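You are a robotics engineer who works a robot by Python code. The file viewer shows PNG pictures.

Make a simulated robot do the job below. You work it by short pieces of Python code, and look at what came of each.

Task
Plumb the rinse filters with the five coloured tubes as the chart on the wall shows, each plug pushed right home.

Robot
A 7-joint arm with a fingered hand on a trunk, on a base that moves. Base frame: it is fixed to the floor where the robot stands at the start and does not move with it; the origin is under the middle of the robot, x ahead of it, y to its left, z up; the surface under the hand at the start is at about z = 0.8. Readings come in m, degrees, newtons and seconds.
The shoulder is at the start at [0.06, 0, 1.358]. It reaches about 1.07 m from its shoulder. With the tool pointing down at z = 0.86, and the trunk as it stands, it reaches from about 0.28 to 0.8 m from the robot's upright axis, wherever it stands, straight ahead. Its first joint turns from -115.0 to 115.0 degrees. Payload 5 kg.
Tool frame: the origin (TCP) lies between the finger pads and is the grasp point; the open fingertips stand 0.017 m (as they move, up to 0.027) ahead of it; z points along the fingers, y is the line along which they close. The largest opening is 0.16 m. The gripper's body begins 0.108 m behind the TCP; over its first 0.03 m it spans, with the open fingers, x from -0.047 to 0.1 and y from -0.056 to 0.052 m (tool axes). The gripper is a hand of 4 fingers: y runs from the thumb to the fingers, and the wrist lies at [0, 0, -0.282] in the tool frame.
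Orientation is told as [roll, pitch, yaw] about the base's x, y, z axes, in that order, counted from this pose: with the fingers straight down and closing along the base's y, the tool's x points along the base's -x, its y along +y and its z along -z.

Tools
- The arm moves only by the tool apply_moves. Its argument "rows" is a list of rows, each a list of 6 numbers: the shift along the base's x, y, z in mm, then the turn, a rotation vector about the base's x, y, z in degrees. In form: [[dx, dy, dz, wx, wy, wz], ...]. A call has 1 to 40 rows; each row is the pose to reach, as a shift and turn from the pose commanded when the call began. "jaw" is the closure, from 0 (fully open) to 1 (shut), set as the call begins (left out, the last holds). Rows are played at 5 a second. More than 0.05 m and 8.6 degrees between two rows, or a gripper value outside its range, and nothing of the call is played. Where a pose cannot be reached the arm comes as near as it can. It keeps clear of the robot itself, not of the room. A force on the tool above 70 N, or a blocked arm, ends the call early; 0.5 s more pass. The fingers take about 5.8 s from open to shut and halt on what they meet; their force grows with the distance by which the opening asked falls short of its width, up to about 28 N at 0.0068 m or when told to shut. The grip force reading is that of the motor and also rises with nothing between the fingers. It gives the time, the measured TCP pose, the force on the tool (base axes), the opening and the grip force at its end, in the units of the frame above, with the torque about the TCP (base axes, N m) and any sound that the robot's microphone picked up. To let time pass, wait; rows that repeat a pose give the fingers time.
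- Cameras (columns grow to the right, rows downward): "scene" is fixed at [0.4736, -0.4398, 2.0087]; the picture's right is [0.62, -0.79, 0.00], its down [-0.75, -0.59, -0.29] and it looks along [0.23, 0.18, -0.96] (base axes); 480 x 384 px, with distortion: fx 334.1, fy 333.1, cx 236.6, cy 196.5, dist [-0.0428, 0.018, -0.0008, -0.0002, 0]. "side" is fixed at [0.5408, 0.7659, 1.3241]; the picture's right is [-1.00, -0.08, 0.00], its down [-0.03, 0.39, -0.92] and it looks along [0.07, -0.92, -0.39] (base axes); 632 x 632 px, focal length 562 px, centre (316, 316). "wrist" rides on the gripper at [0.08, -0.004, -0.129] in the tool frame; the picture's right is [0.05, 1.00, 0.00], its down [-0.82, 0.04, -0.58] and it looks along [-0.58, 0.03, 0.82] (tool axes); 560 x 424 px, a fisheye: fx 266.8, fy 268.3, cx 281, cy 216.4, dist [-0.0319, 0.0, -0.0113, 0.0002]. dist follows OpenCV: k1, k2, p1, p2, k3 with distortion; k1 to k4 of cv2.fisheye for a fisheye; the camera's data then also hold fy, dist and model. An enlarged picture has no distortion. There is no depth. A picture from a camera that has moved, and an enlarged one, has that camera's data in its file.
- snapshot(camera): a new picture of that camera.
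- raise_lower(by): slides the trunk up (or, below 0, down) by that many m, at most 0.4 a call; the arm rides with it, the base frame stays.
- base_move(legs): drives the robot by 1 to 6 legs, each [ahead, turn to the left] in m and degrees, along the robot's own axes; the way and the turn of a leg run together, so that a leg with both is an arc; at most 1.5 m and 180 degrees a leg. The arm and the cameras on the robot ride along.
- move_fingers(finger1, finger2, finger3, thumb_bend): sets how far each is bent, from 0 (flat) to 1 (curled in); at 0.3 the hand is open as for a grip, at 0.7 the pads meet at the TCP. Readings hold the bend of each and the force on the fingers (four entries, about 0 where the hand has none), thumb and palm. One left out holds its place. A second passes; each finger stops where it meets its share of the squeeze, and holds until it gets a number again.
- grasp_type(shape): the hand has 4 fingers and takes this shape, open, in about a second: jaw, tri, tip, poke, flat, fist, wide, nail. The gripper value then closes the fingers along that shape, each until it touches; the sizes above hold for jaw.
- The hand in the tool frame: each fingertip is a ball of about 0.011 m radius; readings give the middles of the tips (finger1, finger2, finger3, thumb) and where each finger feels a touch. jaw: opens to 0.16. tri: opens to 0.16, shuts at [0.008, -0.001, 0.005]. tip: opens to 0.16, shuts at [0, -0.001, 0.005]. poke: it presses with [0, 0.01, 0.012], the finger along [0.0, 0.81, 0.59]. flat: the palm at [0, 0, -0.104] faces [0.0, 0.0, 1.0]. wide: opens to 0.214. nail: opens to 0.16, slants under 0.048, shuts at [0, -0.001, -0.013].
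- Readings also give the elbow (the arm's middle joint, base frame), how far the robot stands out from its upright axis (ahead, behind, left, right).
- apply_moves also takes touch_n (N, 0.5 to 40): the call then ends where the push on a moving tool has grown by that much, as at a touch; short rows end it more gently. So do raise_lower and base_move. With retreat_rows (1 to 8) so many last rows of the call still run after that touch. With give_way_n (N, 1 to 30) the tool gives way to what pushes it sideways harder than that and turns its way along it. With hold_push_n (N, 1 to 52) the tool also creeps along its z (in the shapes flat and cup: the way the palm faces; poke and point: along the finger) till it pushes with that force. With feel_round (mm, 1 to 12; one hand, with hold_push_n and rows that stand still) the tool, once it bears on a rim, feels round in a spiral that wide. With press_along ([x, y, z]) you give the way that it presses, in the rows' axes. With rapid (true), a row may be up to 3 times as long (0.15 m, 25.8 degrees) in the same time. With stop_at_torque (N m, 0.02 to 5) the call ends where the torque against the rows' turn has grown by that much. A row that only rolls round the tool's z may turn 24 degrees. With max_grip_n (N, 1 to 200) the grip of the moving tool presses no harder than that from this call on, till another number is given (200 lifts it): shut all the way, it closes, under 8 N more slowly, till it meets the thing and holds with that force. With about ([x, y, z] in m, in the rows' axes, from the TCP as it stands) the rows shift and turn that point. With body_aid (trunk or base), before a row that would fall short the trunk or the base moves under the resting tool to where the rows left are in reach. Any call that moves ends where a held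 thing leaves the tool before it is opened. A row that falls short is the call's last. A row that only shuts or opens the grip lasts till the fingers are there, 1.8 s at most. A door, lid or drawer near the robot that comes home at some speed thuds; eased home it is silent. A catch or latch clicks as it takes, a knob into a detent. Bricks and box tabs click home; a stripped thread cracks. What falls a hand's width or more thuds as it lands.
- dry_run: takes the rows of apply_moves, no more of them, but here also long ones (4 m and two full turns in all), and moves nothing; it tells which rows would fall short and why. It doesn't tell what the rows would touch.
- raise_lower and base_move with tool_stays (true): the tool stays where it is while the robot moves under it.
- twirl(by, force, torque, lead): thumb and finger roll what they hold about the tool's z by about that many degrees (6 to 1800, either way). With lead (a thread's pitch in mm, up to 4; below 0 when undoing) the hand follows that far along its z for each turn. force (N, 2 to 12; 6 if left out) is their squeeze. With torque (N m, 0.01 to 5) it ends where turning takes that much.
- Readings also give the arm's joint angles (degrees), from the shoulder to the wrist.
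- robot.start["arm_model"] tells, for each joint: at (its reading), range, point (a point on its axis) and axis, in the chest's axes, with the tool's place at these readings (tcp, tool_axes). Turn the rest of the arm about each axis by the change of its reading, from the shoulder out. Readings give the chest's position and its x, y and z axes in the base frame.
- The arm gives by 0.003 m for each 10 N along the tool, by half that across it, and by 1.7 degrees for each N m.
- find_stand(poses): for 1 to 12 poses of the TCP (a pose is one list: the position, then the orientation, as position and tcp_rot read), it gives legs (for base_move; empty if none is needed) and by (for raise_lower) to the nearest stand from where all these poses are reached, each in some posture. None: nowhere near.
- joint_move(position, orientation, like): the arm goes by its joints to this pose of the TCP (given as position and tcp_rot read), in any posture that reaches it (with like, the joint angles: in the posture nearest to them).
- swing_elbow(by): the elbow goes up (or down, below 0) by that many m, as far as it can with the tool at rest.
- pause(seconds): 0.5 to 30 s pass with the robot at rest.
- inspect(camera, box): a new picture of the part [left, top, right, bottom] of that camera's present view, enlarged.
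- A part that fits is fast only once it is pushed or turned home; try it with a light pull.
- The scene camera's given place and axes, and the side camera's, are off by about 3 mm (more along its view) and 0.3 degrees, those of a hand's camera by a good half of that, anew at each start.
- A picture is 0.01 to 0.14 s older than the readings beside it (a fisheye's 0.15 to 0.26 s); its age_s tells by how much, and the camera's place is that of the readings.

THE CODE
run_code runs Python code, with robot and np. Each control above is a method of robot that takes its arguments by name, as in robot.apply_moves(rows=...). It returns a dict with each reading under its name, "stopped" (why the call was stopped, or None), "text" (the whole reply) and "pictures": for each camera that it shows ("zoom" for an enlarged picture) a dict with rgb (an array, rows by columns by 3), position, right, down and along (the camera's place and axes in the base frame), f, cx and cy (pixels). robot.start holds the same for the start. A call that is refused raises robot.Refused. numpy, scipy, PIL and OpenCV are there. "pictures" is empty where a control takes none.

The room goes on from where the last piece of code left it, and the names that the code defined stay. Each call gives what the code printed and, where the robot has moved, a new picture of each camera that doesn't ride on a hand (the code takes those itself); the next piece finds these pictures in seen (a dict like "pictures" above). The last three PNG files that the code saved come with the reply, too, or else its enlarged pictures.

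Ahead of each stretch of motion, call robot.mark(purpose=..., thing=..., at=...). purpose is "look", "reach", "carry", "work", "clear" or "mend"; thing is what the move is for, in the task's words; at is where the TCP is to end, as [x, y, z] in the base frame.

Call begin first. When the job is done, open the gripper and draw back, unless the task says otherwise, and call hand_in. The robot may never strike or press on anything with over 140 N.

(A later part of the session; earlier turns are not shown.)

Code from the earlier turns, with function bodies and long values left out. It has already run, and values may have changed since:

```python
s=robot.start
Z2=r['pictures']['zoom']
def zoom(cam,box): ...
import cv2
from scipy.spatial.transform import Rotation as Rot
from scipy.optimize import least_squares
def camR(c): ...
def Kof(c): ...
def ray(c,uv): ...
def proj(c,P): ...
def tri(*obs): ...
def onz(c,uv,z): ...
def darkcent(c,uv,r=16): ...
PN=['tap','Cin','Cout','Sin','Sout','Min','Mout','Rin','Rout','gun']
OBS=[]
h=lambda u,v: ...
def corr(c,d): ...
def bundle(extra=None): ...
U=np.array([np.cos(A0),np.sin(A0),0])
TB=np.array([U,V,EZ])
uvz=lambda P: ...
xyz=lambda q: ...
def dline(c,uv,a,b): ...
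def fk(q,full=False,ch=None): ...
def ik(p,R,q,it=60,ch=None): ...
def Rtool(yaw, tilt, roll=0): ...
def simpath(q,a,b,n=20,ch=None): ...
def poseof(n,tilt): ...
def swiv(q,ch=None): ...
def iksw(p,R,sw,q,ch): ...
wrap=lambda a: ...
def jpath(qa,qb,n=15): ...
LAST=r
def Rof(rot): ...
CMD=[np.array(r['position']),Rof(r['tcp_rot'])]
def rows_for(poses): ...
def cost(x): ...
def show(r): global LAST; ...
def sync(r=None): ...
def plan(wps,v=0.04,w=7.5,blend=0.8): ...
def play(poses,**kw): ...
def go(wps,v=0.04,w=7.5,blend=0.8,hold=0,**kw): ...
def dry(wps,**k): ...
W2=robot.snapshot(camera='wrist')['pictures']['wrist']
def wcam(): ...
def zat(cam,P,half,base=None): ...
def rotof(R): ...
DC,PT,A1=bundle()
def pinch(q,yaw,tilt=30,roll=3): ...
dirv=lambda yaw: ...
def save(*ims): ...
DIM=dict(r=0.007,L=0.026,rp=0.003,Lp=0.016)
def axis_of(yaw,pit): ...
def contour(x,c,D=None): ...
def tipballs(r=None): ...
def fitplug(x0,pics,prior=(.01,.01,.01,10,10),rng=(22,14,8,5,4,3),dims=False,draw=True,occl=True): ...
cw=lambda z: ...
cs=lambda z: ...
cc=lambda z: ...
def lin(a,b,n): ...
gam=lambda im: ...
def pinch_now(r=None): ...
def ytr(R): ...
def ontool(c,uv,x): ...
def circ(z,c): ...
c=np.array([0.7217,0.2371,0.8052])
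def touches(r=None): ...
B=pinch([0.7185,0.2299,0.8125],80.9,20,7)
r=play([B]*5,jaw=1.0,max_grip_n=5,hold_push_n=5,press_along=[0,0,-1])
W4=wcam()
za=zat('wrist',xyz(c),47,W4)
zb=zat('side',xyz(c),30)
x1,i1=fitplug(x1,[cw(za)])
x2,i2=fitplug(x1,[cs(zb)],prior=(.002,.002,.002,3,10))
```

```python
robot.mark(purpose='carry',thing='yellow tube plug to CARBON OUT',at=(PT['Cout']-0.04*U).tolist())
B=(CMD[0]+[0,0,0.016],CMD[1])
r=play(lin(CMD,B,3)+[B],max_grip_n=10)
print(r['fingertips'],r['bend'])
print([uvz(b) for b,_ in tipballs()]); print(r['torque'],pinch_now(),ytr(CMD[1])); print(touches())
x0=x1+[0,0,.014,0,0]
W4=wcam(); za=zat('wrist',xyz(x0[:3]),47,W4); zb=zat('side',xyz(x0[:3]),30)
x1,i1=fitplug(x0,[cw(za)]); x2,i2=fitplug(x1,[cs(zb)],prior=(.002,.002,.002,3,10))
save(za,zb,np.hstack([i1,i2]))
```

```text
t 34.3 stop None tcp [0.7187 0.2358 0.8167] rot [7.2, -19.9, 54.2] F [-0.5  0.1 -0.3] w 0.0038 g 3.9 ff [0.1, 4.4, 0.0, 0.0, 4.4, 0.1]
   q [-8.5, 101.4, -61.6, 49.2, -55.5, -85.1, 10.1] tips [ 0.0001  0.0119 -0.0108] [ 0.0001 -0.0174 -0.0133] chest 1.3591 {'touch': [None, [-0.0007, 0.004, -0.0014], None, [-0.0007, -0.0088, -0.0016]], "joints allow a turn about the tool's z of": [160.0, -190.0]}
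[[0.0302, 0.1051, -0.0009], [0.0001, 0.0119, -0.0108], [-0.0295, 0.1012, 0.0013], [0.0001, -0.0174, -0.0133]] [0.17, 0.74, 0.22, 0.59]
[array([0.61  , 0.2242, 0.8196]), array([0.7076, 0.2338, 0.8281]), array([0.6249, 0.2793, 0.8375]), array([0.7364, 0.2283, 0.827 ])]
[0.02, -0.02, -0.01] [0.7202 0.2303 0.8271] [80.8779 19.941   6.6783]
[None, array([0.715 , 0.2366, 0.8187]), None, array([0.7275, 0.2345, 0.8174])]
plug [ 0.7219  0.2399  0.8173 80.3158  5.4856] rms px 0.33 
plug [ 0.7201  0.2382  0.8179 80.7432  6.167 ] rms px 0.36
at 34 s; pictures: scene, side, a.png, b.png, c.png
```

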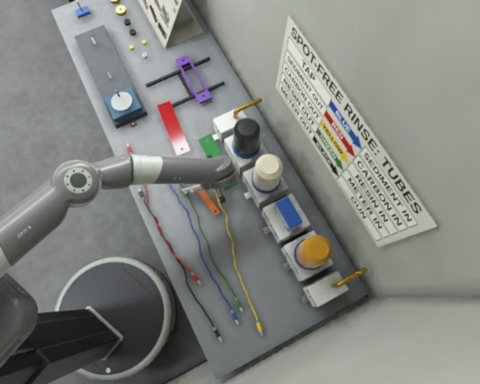

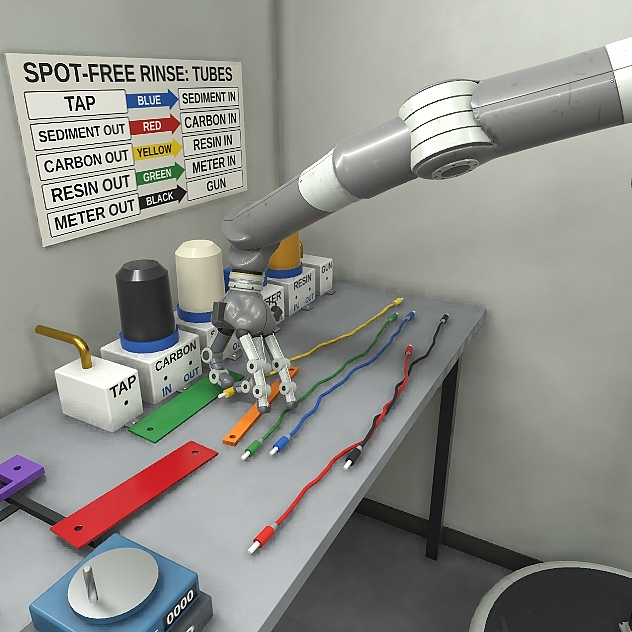

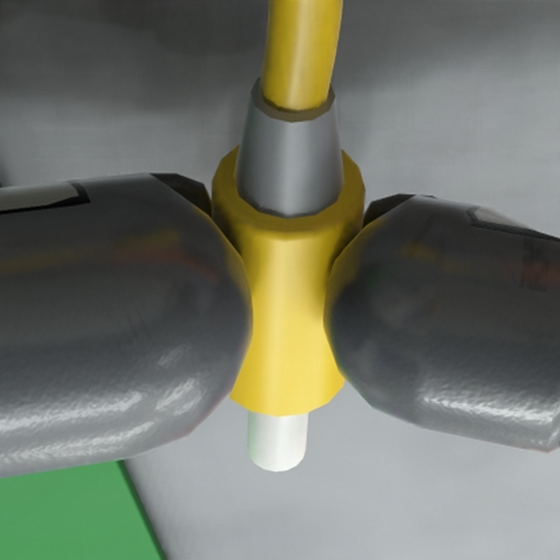

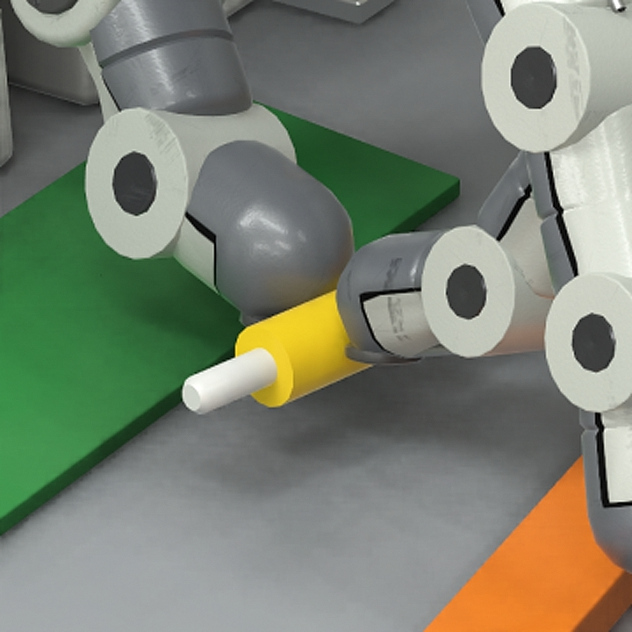

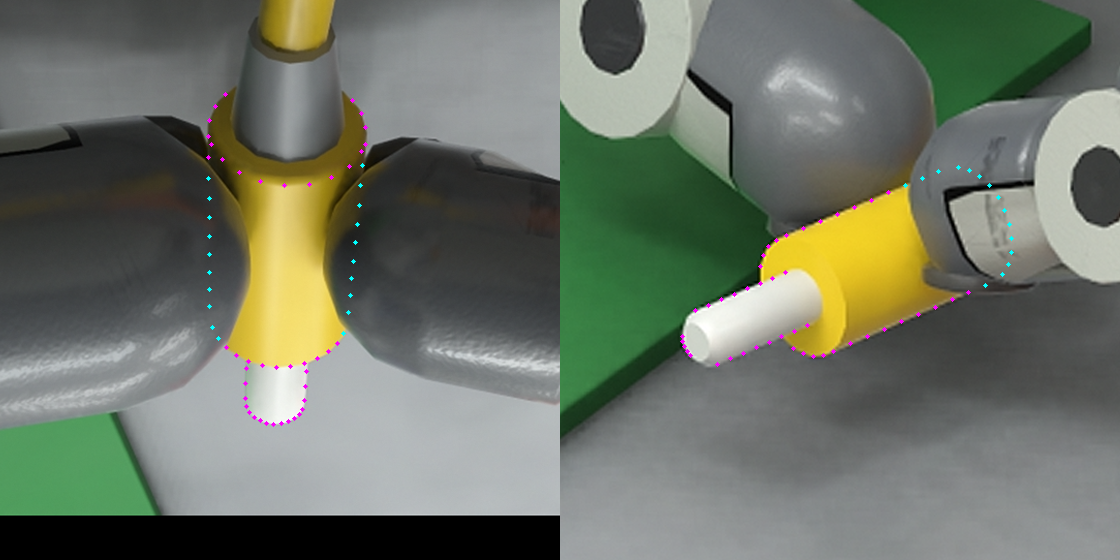

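```python
Rn=Rof(LAST['tcp_rot']); pn=np.array(LAST['position'])
T=lambda q:pn+Rn@np.array(q)
z1=zat('side',T([0,0,-0.1]),70); im=np.ascontiguousarray(z1['rgb']).copy()
def box(im,c,lo,hi,col=(255,0,255)):
    C=np.array([[x,y,z] for x in(lo[0],hi[0]) for y in(lo[1],hi[1]) for z in(lo[2],hi[2])]); uv=proj(c,np.array([T(q) for q in C])).round().astype(int)
    for i in range(8):
        for j in(1,2,4):
            if i<i^j: cv2.line(im,tuple(map(int,uv[i])),tuple(map(int,uv[i^j])),col,1)
box(im,cs(z1),(-.075,-.008,-.15),(-.045,.008,-.118))
save(im)
SD=cs(s['pictures']['side']); c2=cw(W2)
# canister edges
for n,ax,pts in [('sediment',0.101,[(c2,(421,125)),(c2,(480.5,120)),(SD,(177,280)),(SD,(224,275))]),('resin',-0.1995,[(c2,(222.5,135)),(c2,(281,140)),(SD,(264,245)),(SD,(300.3,240))]),('ring',-0.1995,[(c2,(222.5,100)),(c2,(286.5,106)),(SD,(302.5,270))])]:
    def f(x): return [abs(dline(cam,uv,xyz([x[0],x[1],0.9]),xyz([x[0],x[1],1.])))-x[2] for cam,uv in pts]
    print(n,least_squares(f,[0.885,ax,0.045]).x)
print('meter display',uvz(tri((c2,(385,120)),(cs(Z2),(207,180)))[0]),uvz(tri((c2,(313.5,122)),(cs(Z2),(301,125)))[0]))
print('block top',uvz(tri((c2,(393,80)),(cs(Z2),(243,293)))[0]),uvz(tri((c2,(298,84)),(cs(Z2),(370,223)))[0]))
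```

```text
sediment [0.8856 0.1015 0.0468]
resin [ 0.8822 -0.1981  0.0441]
ring [ 0.8893 -0.2021  0.0524]
meter display [ 0.8621 -0.0024  0.94  ] [ 0.8646 -0.0997  0.9411]
block top [0.8341 0.0129 0.8889] [ 0.8334 -0.1152  0.888 ]
at 34 s; pictures: a.png
```

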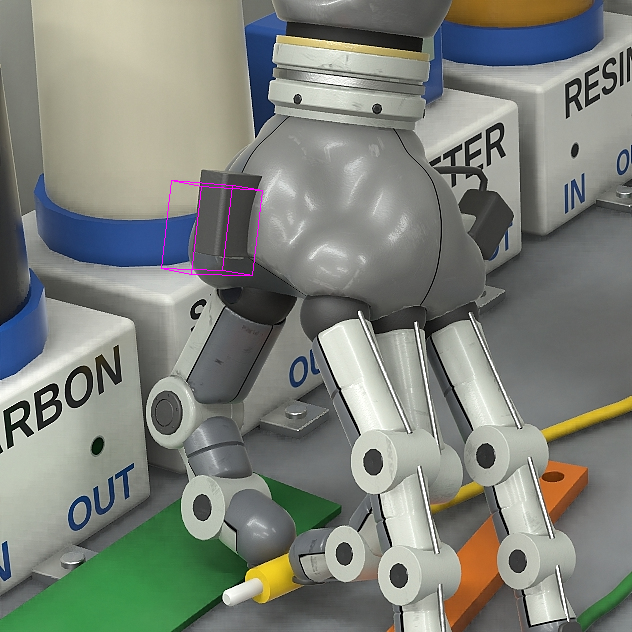

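```python
PV={n:uvz(PT[n]) for n in PN}; print(PV['tap'],PV['gun'])
UF=0.827
BL=[(0.3765,0.035),(0.2513,0.066),(0.1012,0.066),(-0.049,0.066),(-0.1995,0.066),(-0.325,0.035)]
def sdbox(P,lo,hi):
    d=np.maximum(np.array(lo)-P,P-np.array(hi)); return np.linalg.norm(np.maximum(d,0),axis=1)+np.minimum(d.max(1),0)
def sdcyl(P,u,v,r,z0,z1):
    d=np.c_[np.hypot(P[:,0]-u,P[:,1]-v)-r,np.maximum(z0-P[:,2],P[:,2]-z1)]; return np.linalg.norm(np.maximum(d,0),axis=1)+np.minimum(d.max(1),0)
def world(P):
    D={'block':np.min([sdbox(P,(UF,v-w,0.79),(0.94,v+w,0.884)) for v,w in BL],0),
       'can':np.min([sdcyl(P,0.885,v,0.046,0.88,1.03) for v in(0.2513,0.1012,-0.1995)]+[sdcyl(P,0.885,v,0.051,0.88,0.903) for v in(0.2513,0.1012,-0.1995)]+[sdbox(P,(0.858,-0.1,0.88),(0.92,0.002,0.943))],0),
       'wall':P[:,1]+0.432,'table':P[:,2]-0.80}
    return D
def handsph(ft=None,shape='nail'):
    ft=np.array(LAST['fingertips'] if ft is None else ft); S=[]
    for i,nm in((0,'f1'),(2,'f3')):
        b=np.array([ft[i][0],0.04,-0.105])
        for t,rad in((0,.0115),(.1,.0115),(.21,.0155),(.37,.012),(.53,.017),(.75,.014),(1,.016)): S.append((nm,ft[i]*(1-t)+b*t,rad))
    if shape=='nail': ch={'f2':[ft[1],ft[1]+[0,.027,-.008],ft[1]+[0,.055,-.037]],'th':[ft[3],ft[3]+[0,-.024,-.007],ft[3]+[0,-.046,-.042]]}
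    else: ch={'f2':[ft[1],ft[1]+[0,.02,-.02],ft[1]+[0,.045,-.052]],'th':[ft[3],ft[3]+[0,-.013,-.021],ft[3]+[0,-.04,-.056]]}
    for nm,C in ch.items():
        for q,rad in zip(C,(.012,.0165,.018)): S.append((nm,q,rad))
    for y in(-.04,0,.04): S.append(('palm',np.array([-.032,y,-.123]),.016))
    for z in(-.125,-.145): S.append(('fin',np.array([-.063,0,z]),.009))
    S+= [('cam',np.array([.085,-.004,-.125]),.02),('wrist',np.array([0,0,-.21]),.045),('wrist',np.array([0,0,-.282]),.058)]
    return S
def clear(pose,ft=None,shape='nail',k=3):
    S=handsph(ft,shape); P=uvz(np.array([pose[0]+pose[1]@q for _,q,_ in S])); rad=np.array([r for *_,r in S]); out={}
    for wn,d in world(P).items():
        for (nm,*_),dd in zip(S,d-rad): out[nm+'-'+wn]=min(out.get(nm+'-'+wn,9),dd)
    return [(n,round(float(d*1e3),1)) for n,d in sorted(out.items(),key=lambda t:t[1])[:k]]
TIPD=DIM['L']/2+DIM['Lp']
def inhand(x,r=None):
    r=r or LAST; R=Rof(r['tcp_rot']); a=axis_of(x[3],x[4])
    return R.T@(xyz(x[:3])+a*TIPD-np.array(r['position'])),R.T@a   # pin tip, axis in tool
def place(H,tip,roll,yaw=0,pit=0):
    t,a=H; b=np.array([0,1.,0]); b=b-a*(a@b); b/=np.linalg.norm(b); F=np.c_[a,b,np.cross(a,b)]
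    R=TB.T@Rot.from_euler('ZYX',[yaw,-pit,roll],degrees=True).as_matrix()@F.T
    return (xyz(tip)-R@t,R)
H=inhand(x1); print(H,np.degrees(np.arcsin(H[1][2])))
for n in ['Cout','Cin','Sin','Rin','tap','gun']:
    for roll in (10,25,35,45):
        print(n,roll,[clear(place(H,PV[n]+[d,0,0],roll),k=2) for d in(0.007,0.016)])
```

```text
[0.8272 0.3756 0.8382] [ 0.8267 -0.3257  0.8382]
(array([-0.0325, -0.0024,  0.008 ]), array([-0.968 ,  0.0008,  0.2508])) 14.526629792837971
Cout 10 [[('f3-block', -12.4), ('f3-can', 7.2)], [('f3-block', -18.7), ('f3-can', -0.6)]]
Cout 25 [[('f3-block', -8.4), ('f3-can', 4.8)], [('f3-block', -8.4), ('f3-can', -2.7)]]
Cout 35 [[('f3-can', 2.3), ('f3-block', 6.8)], [('f3-can', -3.8), ('fin-can', 3.5)]]
Cout 45 [[('f3-can', 0.5), ('fin-can', 3.9)], [('f3-can', -8.3), ('fin-can', -4.4)]]
Cin 10 [[('f3-block', -14.1), ('fin-can', 0.8)], [('f3-block', -23.1), ('fin-can', -8.0)]]
Cin 25 [[('f3-block', -8.4), ('fin-can', 4.5)], [('f3-block', -8.4), ('fin-can', -3.7)]]
Cin 35 [[('f3-block', 6.8), ('f2-block', 14.6)], [('f2-block', 5.6), ('th-block', 6.1)]]
Cin 45 [[('th-table', 7.7), ('f2-block', 14.6)], [('f2-block', 5.6), ('th-block', 6.1)]]
Sin 10 [[('f3-block', -14.0), ('fin-can', 0.9)], [('f3-block', -23.0), ('fin-can', -7.9)]]
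Sin 25 [[('f3-block', -8.4), ('f3-can', -1.0)], [('f3-can', -9.0), ('f3-block', -8.4)]]
Sin 35 [[('f3-can', 3.8), ('f3-block', 6.8)], [('f3-can', -3.5), ('f2-block', 5.7)]]
Sin 45 [[('th-table', 7.7), ('f3-can', 14.5)], [('f2-block', 5.7), ('th-block', 6.2)]]
Rin 10 [[('f3-block', -13.8), ('fin-can', 1.2)], [('f3-block', -22.8), ('fin-can', -7.6)]]
Rin 25 [[('f3-block', -8.4), ('fin-can', 4.6)], [('f3-block', -8.4), ('fin-can', -3.6)]]
Rin 35 [[('f3-block', 6.8), ('f2-block', 15.0)], [('f2-block', 6.0), ('th-block', 6.4)]]
Rin 45 [[('th-table', 7.7), ('f2-block', 15.0)], [('f2-block', 6.0), ('th-block', 6.4)]]
tap 10 [[('f2-block', 14.6), ('th-block', 15.9)], [('f2-block', 5.6), ('th-block', 7.3)]]
tap 25 [[('f2-block', 14.6), ('th-block', 16.4)], [('f2-block', 5.6), ('th-block', 7.9)]]
tap 35 [[('f2-block', 14.6), ('th-table', 15.0)], [('f2-block', 5.6), ('th-block', 7.7)]]
tap 45 [[('fin-can', 6.8), ('th-table', 7.7)], [('fin-can', -1.9), ('f2-block', 5.6)]]
gun 10 [[('f3-block', -13.7), ('wrist-wall', 3.4)], [('f3-block', -22.7), ('f3-can', 0.4)]]
gun 25 [[('wrist-wall', -64.6), ('f3-block', -8.4)], [('wrist-wall', -64.6), ('f3-block', -8.4)]]
gun 35 [[('wrist-wall', -106.0), ('palm-wall', -13.1)], [('wrist-wall', -106.0), ('palm-wall', -13.1)]]
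gun 45 [[('wrist-wall', -142.7), ('palm-wall', -25.8)], [('wrist-wall', -142.7), ('palm-wall', -25.8)]]
at 34 s; pictures: none, as the robot has not moved
```

```python
def pathclear(ps,shape='nail'):
    return min((clear(p,shape=shape,k=8)[j][::-1] for p in ps for j in range(8) if 'table' not in clear(p,shape=shape,k=8)[j][0]))
def pathclear(ps,shape='nail',ft=None):
    out=[]
    for p in ps: out+=[(d,n) for n,d in clear(p,ft=ft,shape=shape,k=8) if 'table' not in n]
    return min(out)
def predict(H,r=None):
    r=r or LAST; R=Rof(r['tcp_rot']); a=uvz(R@H[1]); t=uvz(np.array(r['position'])+R@H[0])
    return np.r_[t-a*TIPD,np.degrees(np.arctan2(a[1],a[0])),np.degrees(np.arcsin(a[2]))]
wp=[place(H,[0.775,0.24,0.842],20,35),place(H,PV['Cout']-[0.010,0,0],32)]
print(pathclear(plan(wp,v=.015,w=6))); t=dry(wp); print(t)
if t.startswith('every'):
    r=go(wp,v=.015,w=6); print(r['fingertips'])
    x0=predict(H); print(x0)
    W4=wcam(); za=zat('wrist',xyz(x0[:3]+[.01,0,0]),47,W4); zb=zat('side',xyz(x0[:3]+[.02,0,0]),35)
    x1,i1=fitplug(x0,[cw(za)]); x2,i2=fitplug(x1,[cs(zb)],prior=(.002,.002,.002,3,10))
    save(za,zb,np.hstack([i1,i2]))
```

```text
(8.6, 'f3-block')
every row is in reach

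t 38.1 stop None tcp [0.7828 0.2196 0.8379] rot [33.0, -12.2, -32.2] F [-0.1 -0.7 -0.7] w 0.0037 g 4.9 ff [0.0, 4.3, 0.0, 0.1, 3.9, 0.0]
   q [-3.8, 95.4, -48.8, 58.0, -48.7, -70.4, 64.6] tips [ 0.0002  0.0115 -0.011 ] [ 0.0002 -0.0185 -0.0135] chest 1.3594 {'touch': [None, [0.0011, 0.004, -0.001], None, [0.0035, -0.0085, -0.0018]], "joints allow a turn about the tool's z of": [110.0, -190.0]}
[[0.0306, 0.1001, 0.002], [0.0002, 0.0115, -0.011], [-0.0299, 0.0998, 0.002], [0.0002, -0.0185, -0.0135]]
[ 0.7875  0.2172  0.837  -0.0488 -0.0363]
plug [0.7831 0.2158 0.8397 4.0311 3.7655] rms px 0.45 
plug [ 0.7829  0.2153  0.8396  0.1033 14.4877] rms px 0.68
at 38 s; pictures: scene, side, a.png, b.png, c.png
```

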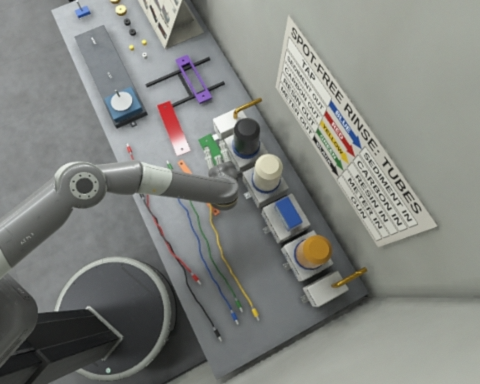

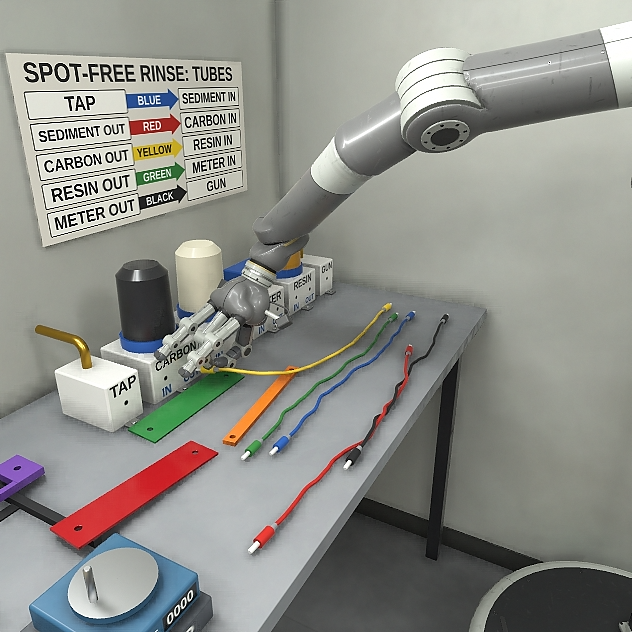

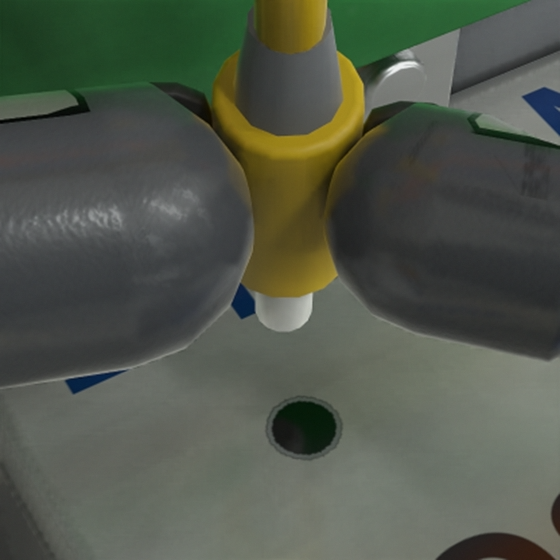

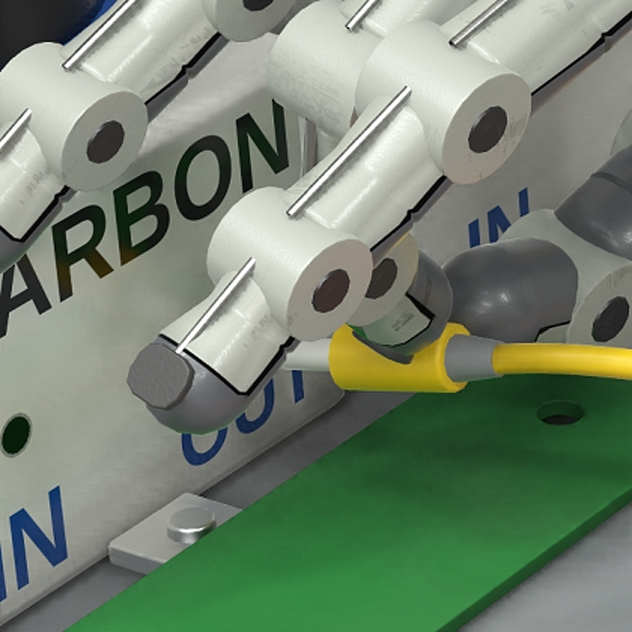

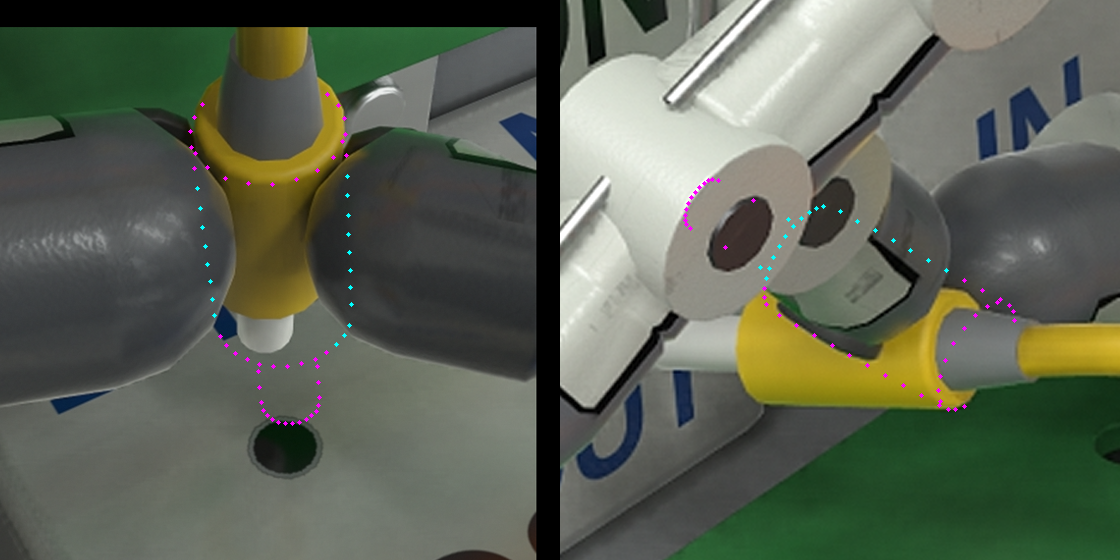

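```python
def edgescore(x,pics,Gs):
    sc=0
    for c,G in zip(pics,Gs):
        P,T=contour(x,c); uv=proj(c,P); t=proj(c,P+T*1e-4)-uv; n=np.c_[t[:,1],-t[:,0]]; n/=np.linalg.norm(n,axis=1)[:,None]
        u=np.clip(uv.round().astype(int),0,[G.shape[1]-1,G.shape[0]-1]); g=np.linalg.norm(np.einsum('ijk,ik->ij',G[u[:,1],u[:,0]],n),axis=1)
        sc+=np.sqrt(np.minimum(g,8)).mean()
    return sc
def clickfit(x0,obs,prior=(.003,.003,.003,20,20)):
    # obs: (cam, kind, uv); kinds: rear/front = rim point nearest the camera, tip = pin end rim nearest the camera, or a number = axis point
    def res(x):
        r=[2*(x-x0)/np.array(prior)]; C=xyz(x[:3]); a=axis_of(x[3],x[4])
        for c,k,uv in obs:
            w=c['position']-C; e1=w-a*(w@a); e1/=np.linalg.norm(e1)
            P={'rear':C-a*DIM['L']/2+e1*DIM['r'],'front':C+a*DIM['L']/2+e1*DIM['r'],'tip':C+a*(TIPD-.001)+e1*DIM['rp']}.get(k) if isinstance(k,str) else C+a*k
            r.append((proj(c,P)-uv))
        return np.concatenate(r)
    return least_squares(res,x0,x_scale=[1e-3]*3+[1,1]).x
xi=clickfit(x0,[(cw(za),'rear',(286,159)),(cw(za),'front',(285,297)),(cw(za),'tip',(284,332)),(cs(zb),-.0128,(451,357)),(cs(zb),.0128,(345,355))]); print(xi)
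x1,i1=fitplug(xi,[cw(za)],rng=(12,8,5,4,3)); x2,i2=fitplug(x1,[cw(za),cs(zb)],rng=(14,12,8,5,4))
def hole(z,n,u=None):
    c=cw(z); u=UF if u is None else u; pr=proj(c,PT[n]); g=cv2.GaussianBlur(z['rgb'].astype(np.float32)[...,[0,2]].mean(2),(0,0),1)
    rp=0.0035*c['f']/np.linalg.norm(PT[n]-c['position']); m=np.array(darkcent(z,pr,int(rp*1.7)))
    o,d=ray(c,m); P=uvz(o+d*(u-o@U)/(d@U)); return P,m
print(hole(za,'Cout'),PV['Cout'])
c_=cw(za)
def onface(c,uv,u=None):
    u=UF if u is None else u; o,d=ray(c,uv); return uvz(o+d*(u-o@U)/(d@U))
print('hole dia',np.linalg.norm(onface(c_,(272,428))-onface(c_,(336,428))),np.linalg.norm(onface(c_,(266,428))-onface(c_,(342,428))))
print(inhand(x1),inhand(x2))
save(i1,i2)
```

```text
[ 0.7854  0.2183  0.8344  6.274  -8.1577]
plug [ 0.7858  0.2185  0.8338  5.9058 -7.9071] rms px 0.35 
plug [ 0.7854  0.2178  0.835   6.9857 -9.8227] rms px 0.66 
(array([0.827 , 0.2202, 0.8376]), array([303.8091, 427.2579])) [0.8271 0.2175 0.8382]
hole dia 0.007539770984548117 0.008953483668404337
(array([-0.0284, -0.0026,  0.0154]), array([-0.9109,  0.0148,  0.4123])) (array([-0.0279, -0.0027,  0.015 ]), array([-0.8946,  0.0124,  0.4468]))
at 38 s; pictures: a.png, b.png
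```

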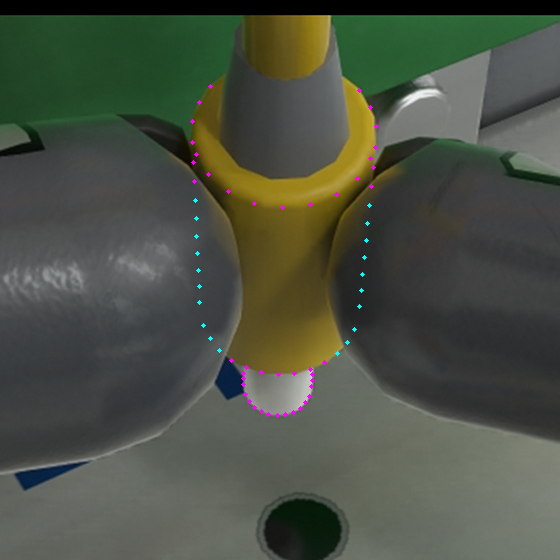

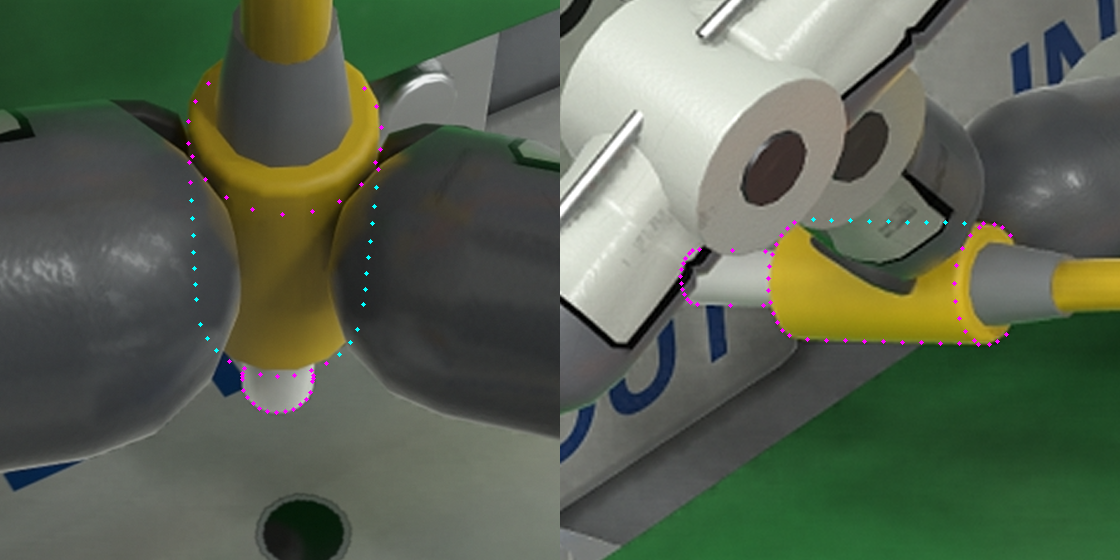

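```python
H=inhand(x1); HP=hole(za,'Cout',0.826)[0]; print(HP)
B=place(H,HP-[0.005,0,0],30); print(clear(B),clear(place(H,HP+[0.016,0,0],30)))
r=go([B],v=.01,w=4,blend=.5)
def lookin(n,H,side=True):
    global W4,za,zb
    x0=predict(H); W4=wcam(); za=zat('wrist',xyz(x0[:3]+[.012,0,0]),47,W4)
    x,i1=fitplug(x0,[cw(za)],prior=(.003,.003,.003,10,10))
    ims=[za['rgb'],i1]
    zb=zat('side',xyz(x0[:3]+[.02,0,0]),35)
    a=uvz(axis_of(x[3],x[4])); print('pin tip',x[:3]+a*TIPD,'rel tilt %.1f'%np.degrees(np.arcsin(inhand(x)[1][2])))
    save(np.hstack(ims),zb,cv2.resize(W4['rgb'],None,fx=2,fy=2))
    return x
x1=lookin('Cout',H)
```

```text
[0.826  0.2198 0.8382]
[('f3-block', 7.2), ('f3-can', 16.6), ('th-table', 20.2)] [('f3-can', -0.7), ('f3-block', 5.1), ('f2-block', 8.2)]
t 42.9 stop None tcp [0.788  0.222  0.8408] rot [32.4, -20.4, -37.7] F [-0.3 -0.5 -0.1] w 0.0038 g 4.5 ff [0.0, 4.4, 0.1, 0.0, 4.5, 0.1]
   q [-10.1, 93.5, -48.1, 68.8, -38.5, -62.0, 52.1] tips [ 0.0003  0.0102 -0.0112] [ 0.     -0.0184 -0.0135] chest 1.3594 {'touch': [None, [0.0009, 0.0047, -0.0018], None, [0.0042, -0.0088, -0.0027]], "joints allow a turn about the tool's z of": [140.0, -120.0]}
plug [ 0.7914  0.2198  0.8354 -0.2272 -1.9794] rms px 0.52 
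pin tip [0.8202 0.2197 0.8344] rel tilt 25.9
at 44 s; pictures: scene, side, a.png, b.png, c.png
```

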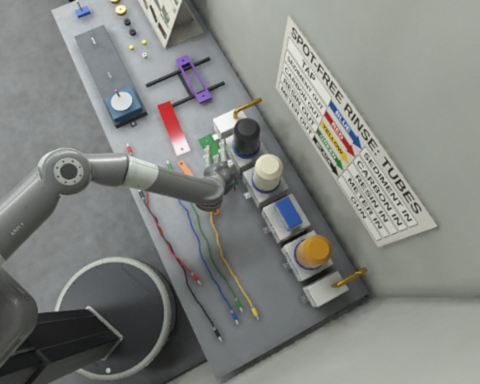

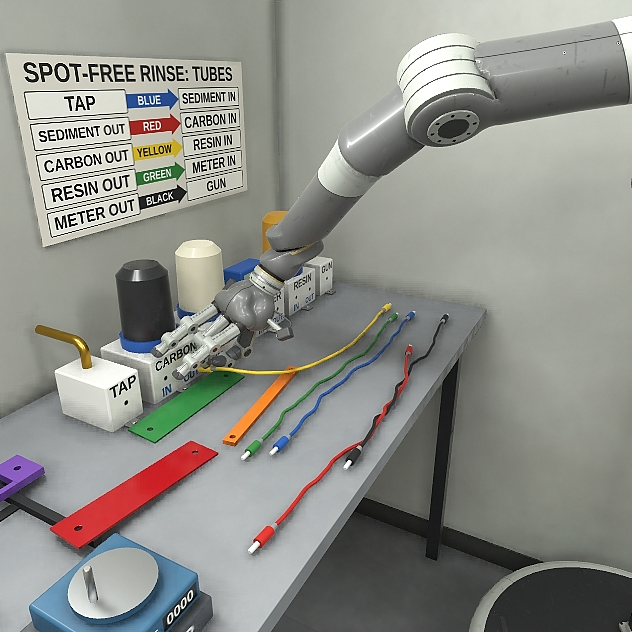

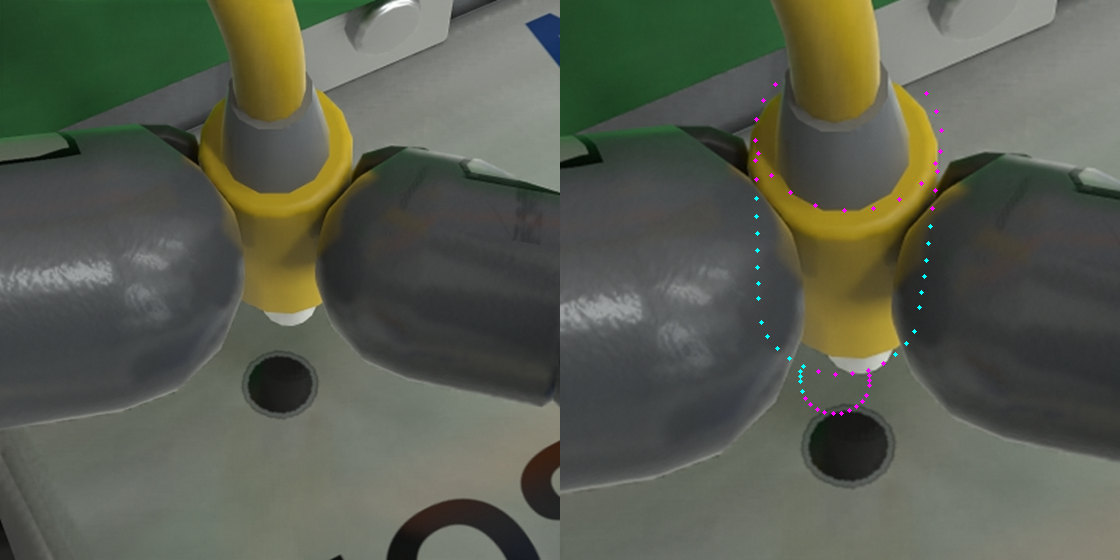

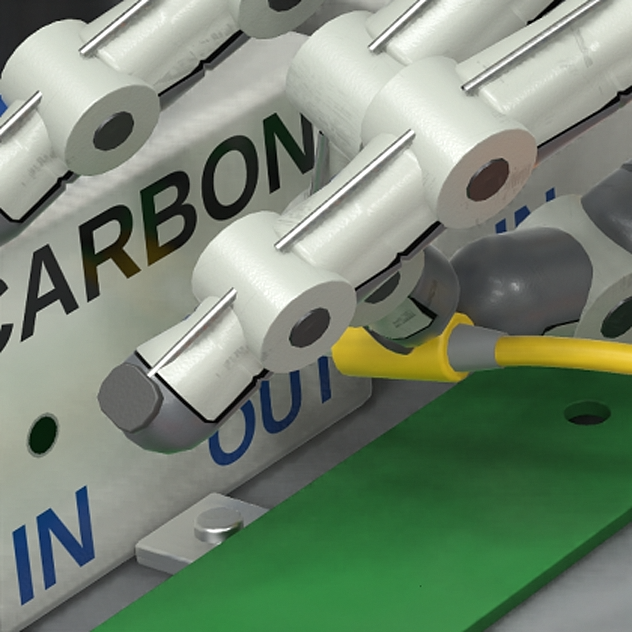

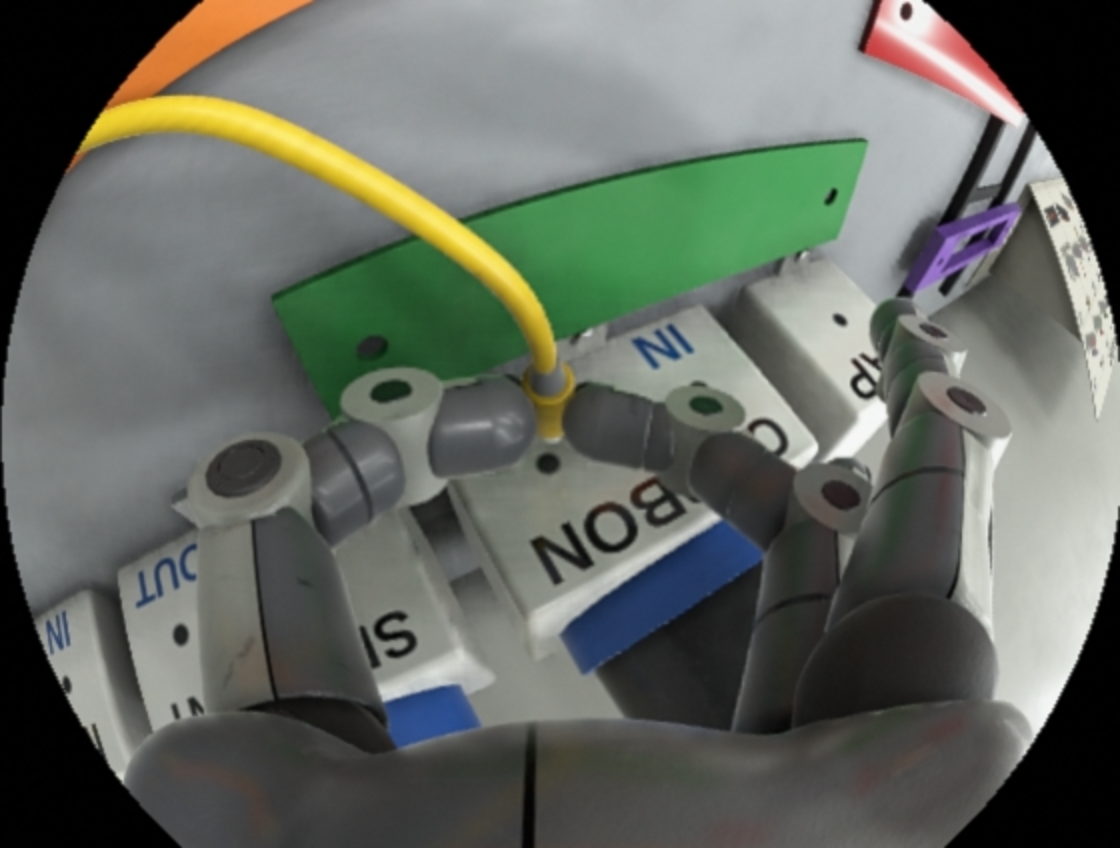

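```python
x0=predict(H)
xi=clickfit(x0,[(cw(za),'rear',(277,217)),(cw(za),'front',(282,313)),(cw(za),'tip',(290,326)),(cs(zb),-.0128,(456,346))]); print(xi)
x1,i1=fitplug(xi,[cw(za)],rng=(10,8,5,4,3)); x2,i2=fitplug(x1,[cs(zb)],rng=(14,12,8,5,4),prior=(.003,.003,.003,1,10))
print(inhand(x1),np.degrees(np.arcsin(inhand(x1)[1])))
print('tip',x1[:3]+uvz(axis_of(x1[3],x1[4]))*TIPD,'hole',onface(cw(za),darkcent(za,(280,384),48),.826))
print(touches())
OBS.append(('wrist',za,'Cout',darkcent(za,(280,384),48),1.5))
for n,uv in [('tap',(420,160)),('Sout',(90,317.5)),('Min',(33.5,343))]:
    z=zat('wrist',PT[n],47,W4); o,d=ray(W4,uv); pr=proj(z,o+d); m=darkcent(z,pr,40); print(n,pr,m,onface(cw(z),m),PV[n])
    if n!='Min': OBS.append(('wrist',z,n,m,1.5))
save(np.hstack([i1,i2]),zat('wrist',xyz(x0[:3]+[.012,0,0]),47,W4))
```

```text
[ 0.7901  0.2194  0.8362  7.247  -8.1736]
plug [ 0.7911  0.2202  0.8357  7.2322 -7.7708] rms px 0.29 
plug [ 0.7912  0.2199  0.8376  7.9722 -4.6581] rms px 0.81 
(array([-0.0252, -0.0025,  0.0209]), array([-0.8218,  0.0543,  0.5672])) [-55.2616   3.1098  34.5581]
tip [0.8195 0.2238 0.8318] hole [0.826  0.2194 0.8378]
[None, array([0.7865, 0.2254, 0.8443]), None, array([0.7829, 0.2141, 0.8371])]
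tap [239.2686 301.7757] (np.float64(242.15290519877675), np.float64(302.14831804281346)) [0.827  0.3791 0.8371] [0.8272 0.3756 0.8382]
Sout [379.5155 210.9926] (np.float64(382.597667638484), np.float64(209.8877551020408)) [0.827  0.0678 0.8377] [0.827  0.0674 0.8382]
Min [115.2078 167.0087] (np.float64(116.52916666666667), np.float64(164.44583333333333)) [ 0.827  -0.0177  0.8379] [ 0.8269 -0.0167  0.8382]
at 47 s; pictures: a.png, b.png
```

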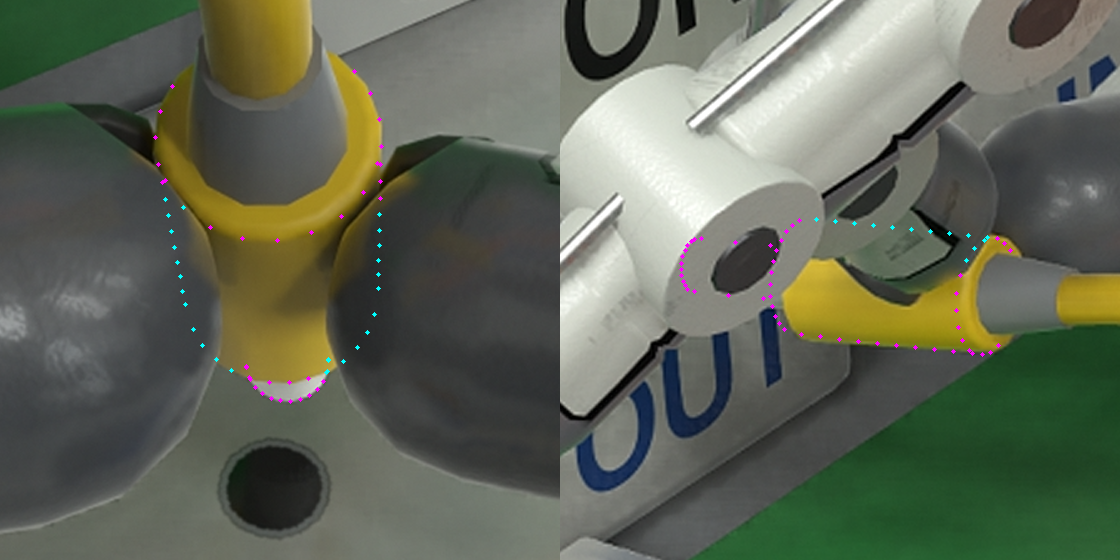

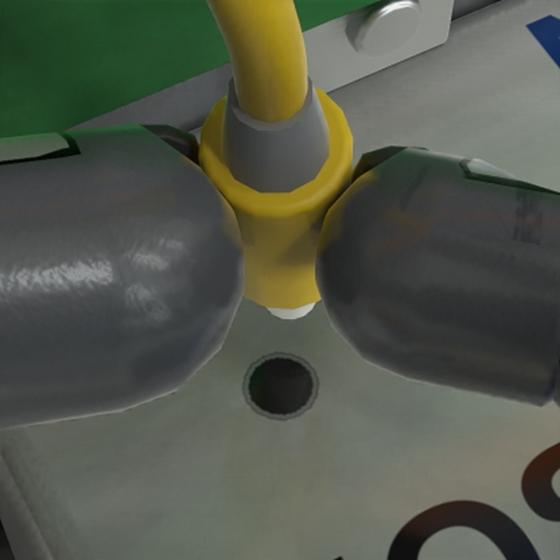

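```python
robot.mark(purpose='work',thing='yellow tube plug into CARBON OUT',at=(PT['Cout']-0.02*U).tolist())
HP=onface(cw(za),darkcent(za,(280,384),48),.8251); tip=np.array([0.8193,0.2242,0.8311])
a=uvz(axis_of(7.9,-9.0)); Lg=0.034; grip=tip-a*Lg
def sh(d): return (CMD[0]+xyz(d),CMD[1])
ps=[]
for dep,k in [(-0.0035,1),(-0.002,1),(0.0,1),(0.0015,1),(0.003,0.9),(0.004,0.6),(0.005,0.3),(0.0065,0),(0.008,0)]:
    aa=np.array([1,a[1]*k,a[2]*k]); aa/=np.linalg.norm(aa); ps.append(sh(HP+[dep,0,0]-aa*Lg-grip))
ps=[((ps[0][0]+CMD[0])/2,CMD[1])]+ps
print(HP,clear(ps[-1]),uvz(ps[-1][0]-CMD[0]))
r=play(ps,touch_n=2.5); print(r['torque'],touches())
W4=wcam(); za=zat('wrist',xyz(HP-[.012,0,0]),47,W4); zb=zat('side',xyz(HP-[.01,0,0]),35); zc=zat('scene',xyz(HP-[.01,0,0]),32)
save(za,zb,zc)
```

```text
[0.8251 0.2192 0.8382] [('f3-can', 7.9), ('f3-block', 9.2), ('f2-block', 16.3)] [ 0.0131 -0.0004  0.0018]
t 50.4 stop stopped in row 10: the force on the tool changed by as much as was asked; the commanded pose now lies on the row's line, as far along as the tool got tcp [0.7991 0.22   0.8429] rot [32.4, -20.3, -37.7] F [-1.4 -0.4 -0.2] w 0.0039 g 6.8 ff [0.0, 5.7, 0.0, 0.0, 6.0, 0.0]
   q [-8.8, 94.0, -48.5, 65.8, -40.3, -61.3, 53.9] tips [ 0.0003  0.0102 -0.0112] [ 0.     -0.0184 -0.0135] chest 1.3594 {'touch': [None, [0.0021, 0.004, -0.0014], None, [0.0035, -0.0099, -0.002]], "joints allow a turn about the tool's z of": [130.0, -130.0], 'stopped in row 10': "the force on the tool changed by as much as was asked; the commanded pose now lies on the row's line, as far along as the tool got"}
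[0.02, -0.02, 0.0] [None, array([0.7967, 0.2233, 0.8453]), None, array([0.7949, 0.2113, 0.8383])]
at 50 s; pictures: scene, side, a.png, b.png, c.png
```

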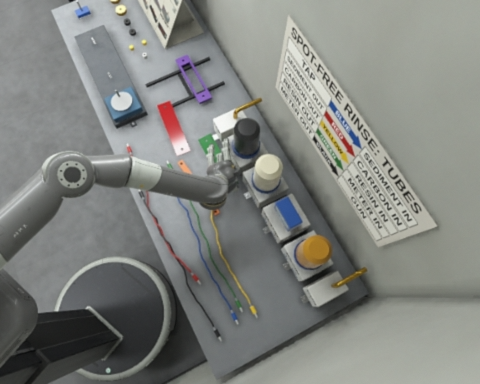

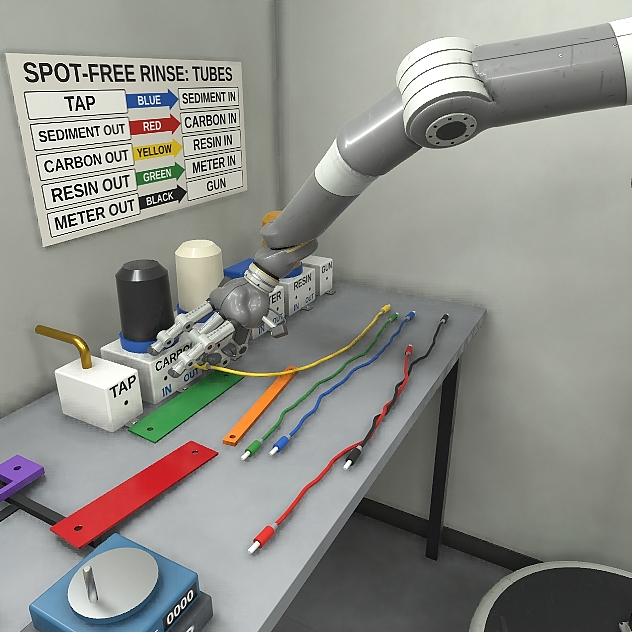

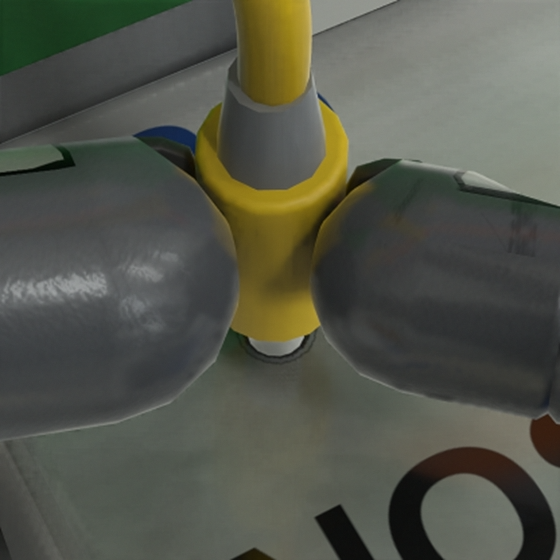

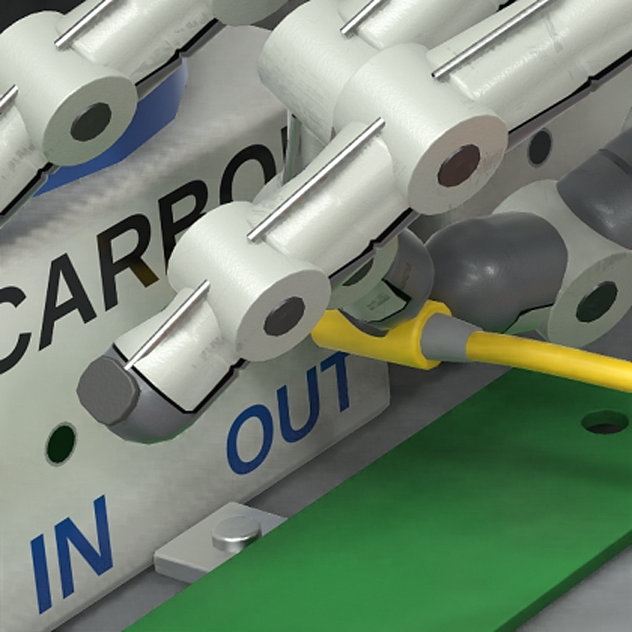

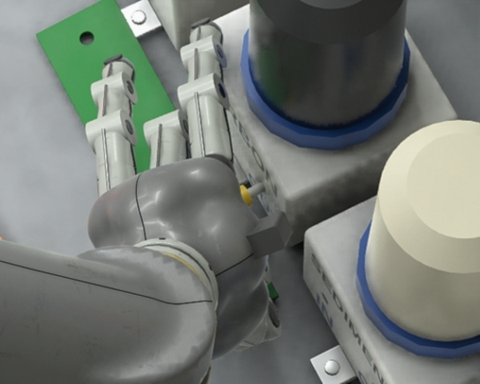

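```python
sync()
xi=clickfit(np.r_[HP-[.0225,0,0],0,0],[(cw(za),'rear',(273,213)),(cw(za),'front',(276,342)),(cw(za),.0225,(276,329))]); print(xi)
def rollabout(pose,P,deg,d=(0,0,0),axis=None):
    Rr=Rot.from_rotvec((U if axis is None else axis)*np.radians(deg)).as_matrix(); P=xyz(P); return (P+Rr@(pose[0]-P)+xyz(d),Rr@pose[1])
rem=HP[0]-(xi[0]+DIM['L']/2); print('remaining',rem)
off=HP[1:]-xi[1:3]; print(off)
for dr in (0,-2,-4): print(dr,clear(rollabout(CMD,HP,dr,[rem,0,0])))
B=rollabout(CMD,HP,-2.5,[rem+0.002,off[0],off[1]])
r=play(lin(CMD,B,8),touch_n=9); print(r['torque'],touches())
W4=wcam(); za=zat('wrist',xyz(HP-[.012,0,0]),47,W4); zb=zat('side',xyz(HP-[.01,0,0]),35); zc=zat('scene',xyz(HP-[.01,0,0]),20)
save(za,zb,zc)
```

```text
[ 0.8036  0.2185  0.837   1.935  -0.9148]
remaining 0.008636729392052511
[0.0007 0.0011]
0 [('f3-can', -1.2), ('f3-block', 4.4), ('f2-block', 10.3)]
-2 [('f3-can', -1.4), ('f3-block', 1.6), ('f2-block', 10.3)]
-4 [('f3-block', -1.2), ('f3-can', -1.2), ('f2-block', 10.3)]
t 52.5 stop None tcp [0.8098 0.2221 0.8437] rot [30.0, -21.3, -36.7] F [-3.  -0.9 -0.6] w 0.0039 g 10.3 ff [0.0, 7.3, 0.1, 0.0, 8.4, 0.0]
   q [-9.1, 94.8, -50.1, 63.3, -43.1, -58.9, 56.1] tips [ 0.      0.0123 -0.0106] [ 0.0001 -0.0182 -0.0139] chest 1.3594 {'touch': [None, [0.0062, 0.0048, -0.0015], None, [0.0053, -0.0085, -0.0022]], "joints allow a turn about the tool's z of": [130.0, -140.0]}
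[0.04, 0.07, 0.07] [None, array([0.8036, 0.2269, 0.8449]), None, array([0.804 , 0.2147, 0.8396])]
at 53 s; pictures: scene, side, a.png, b.png, c.png
```

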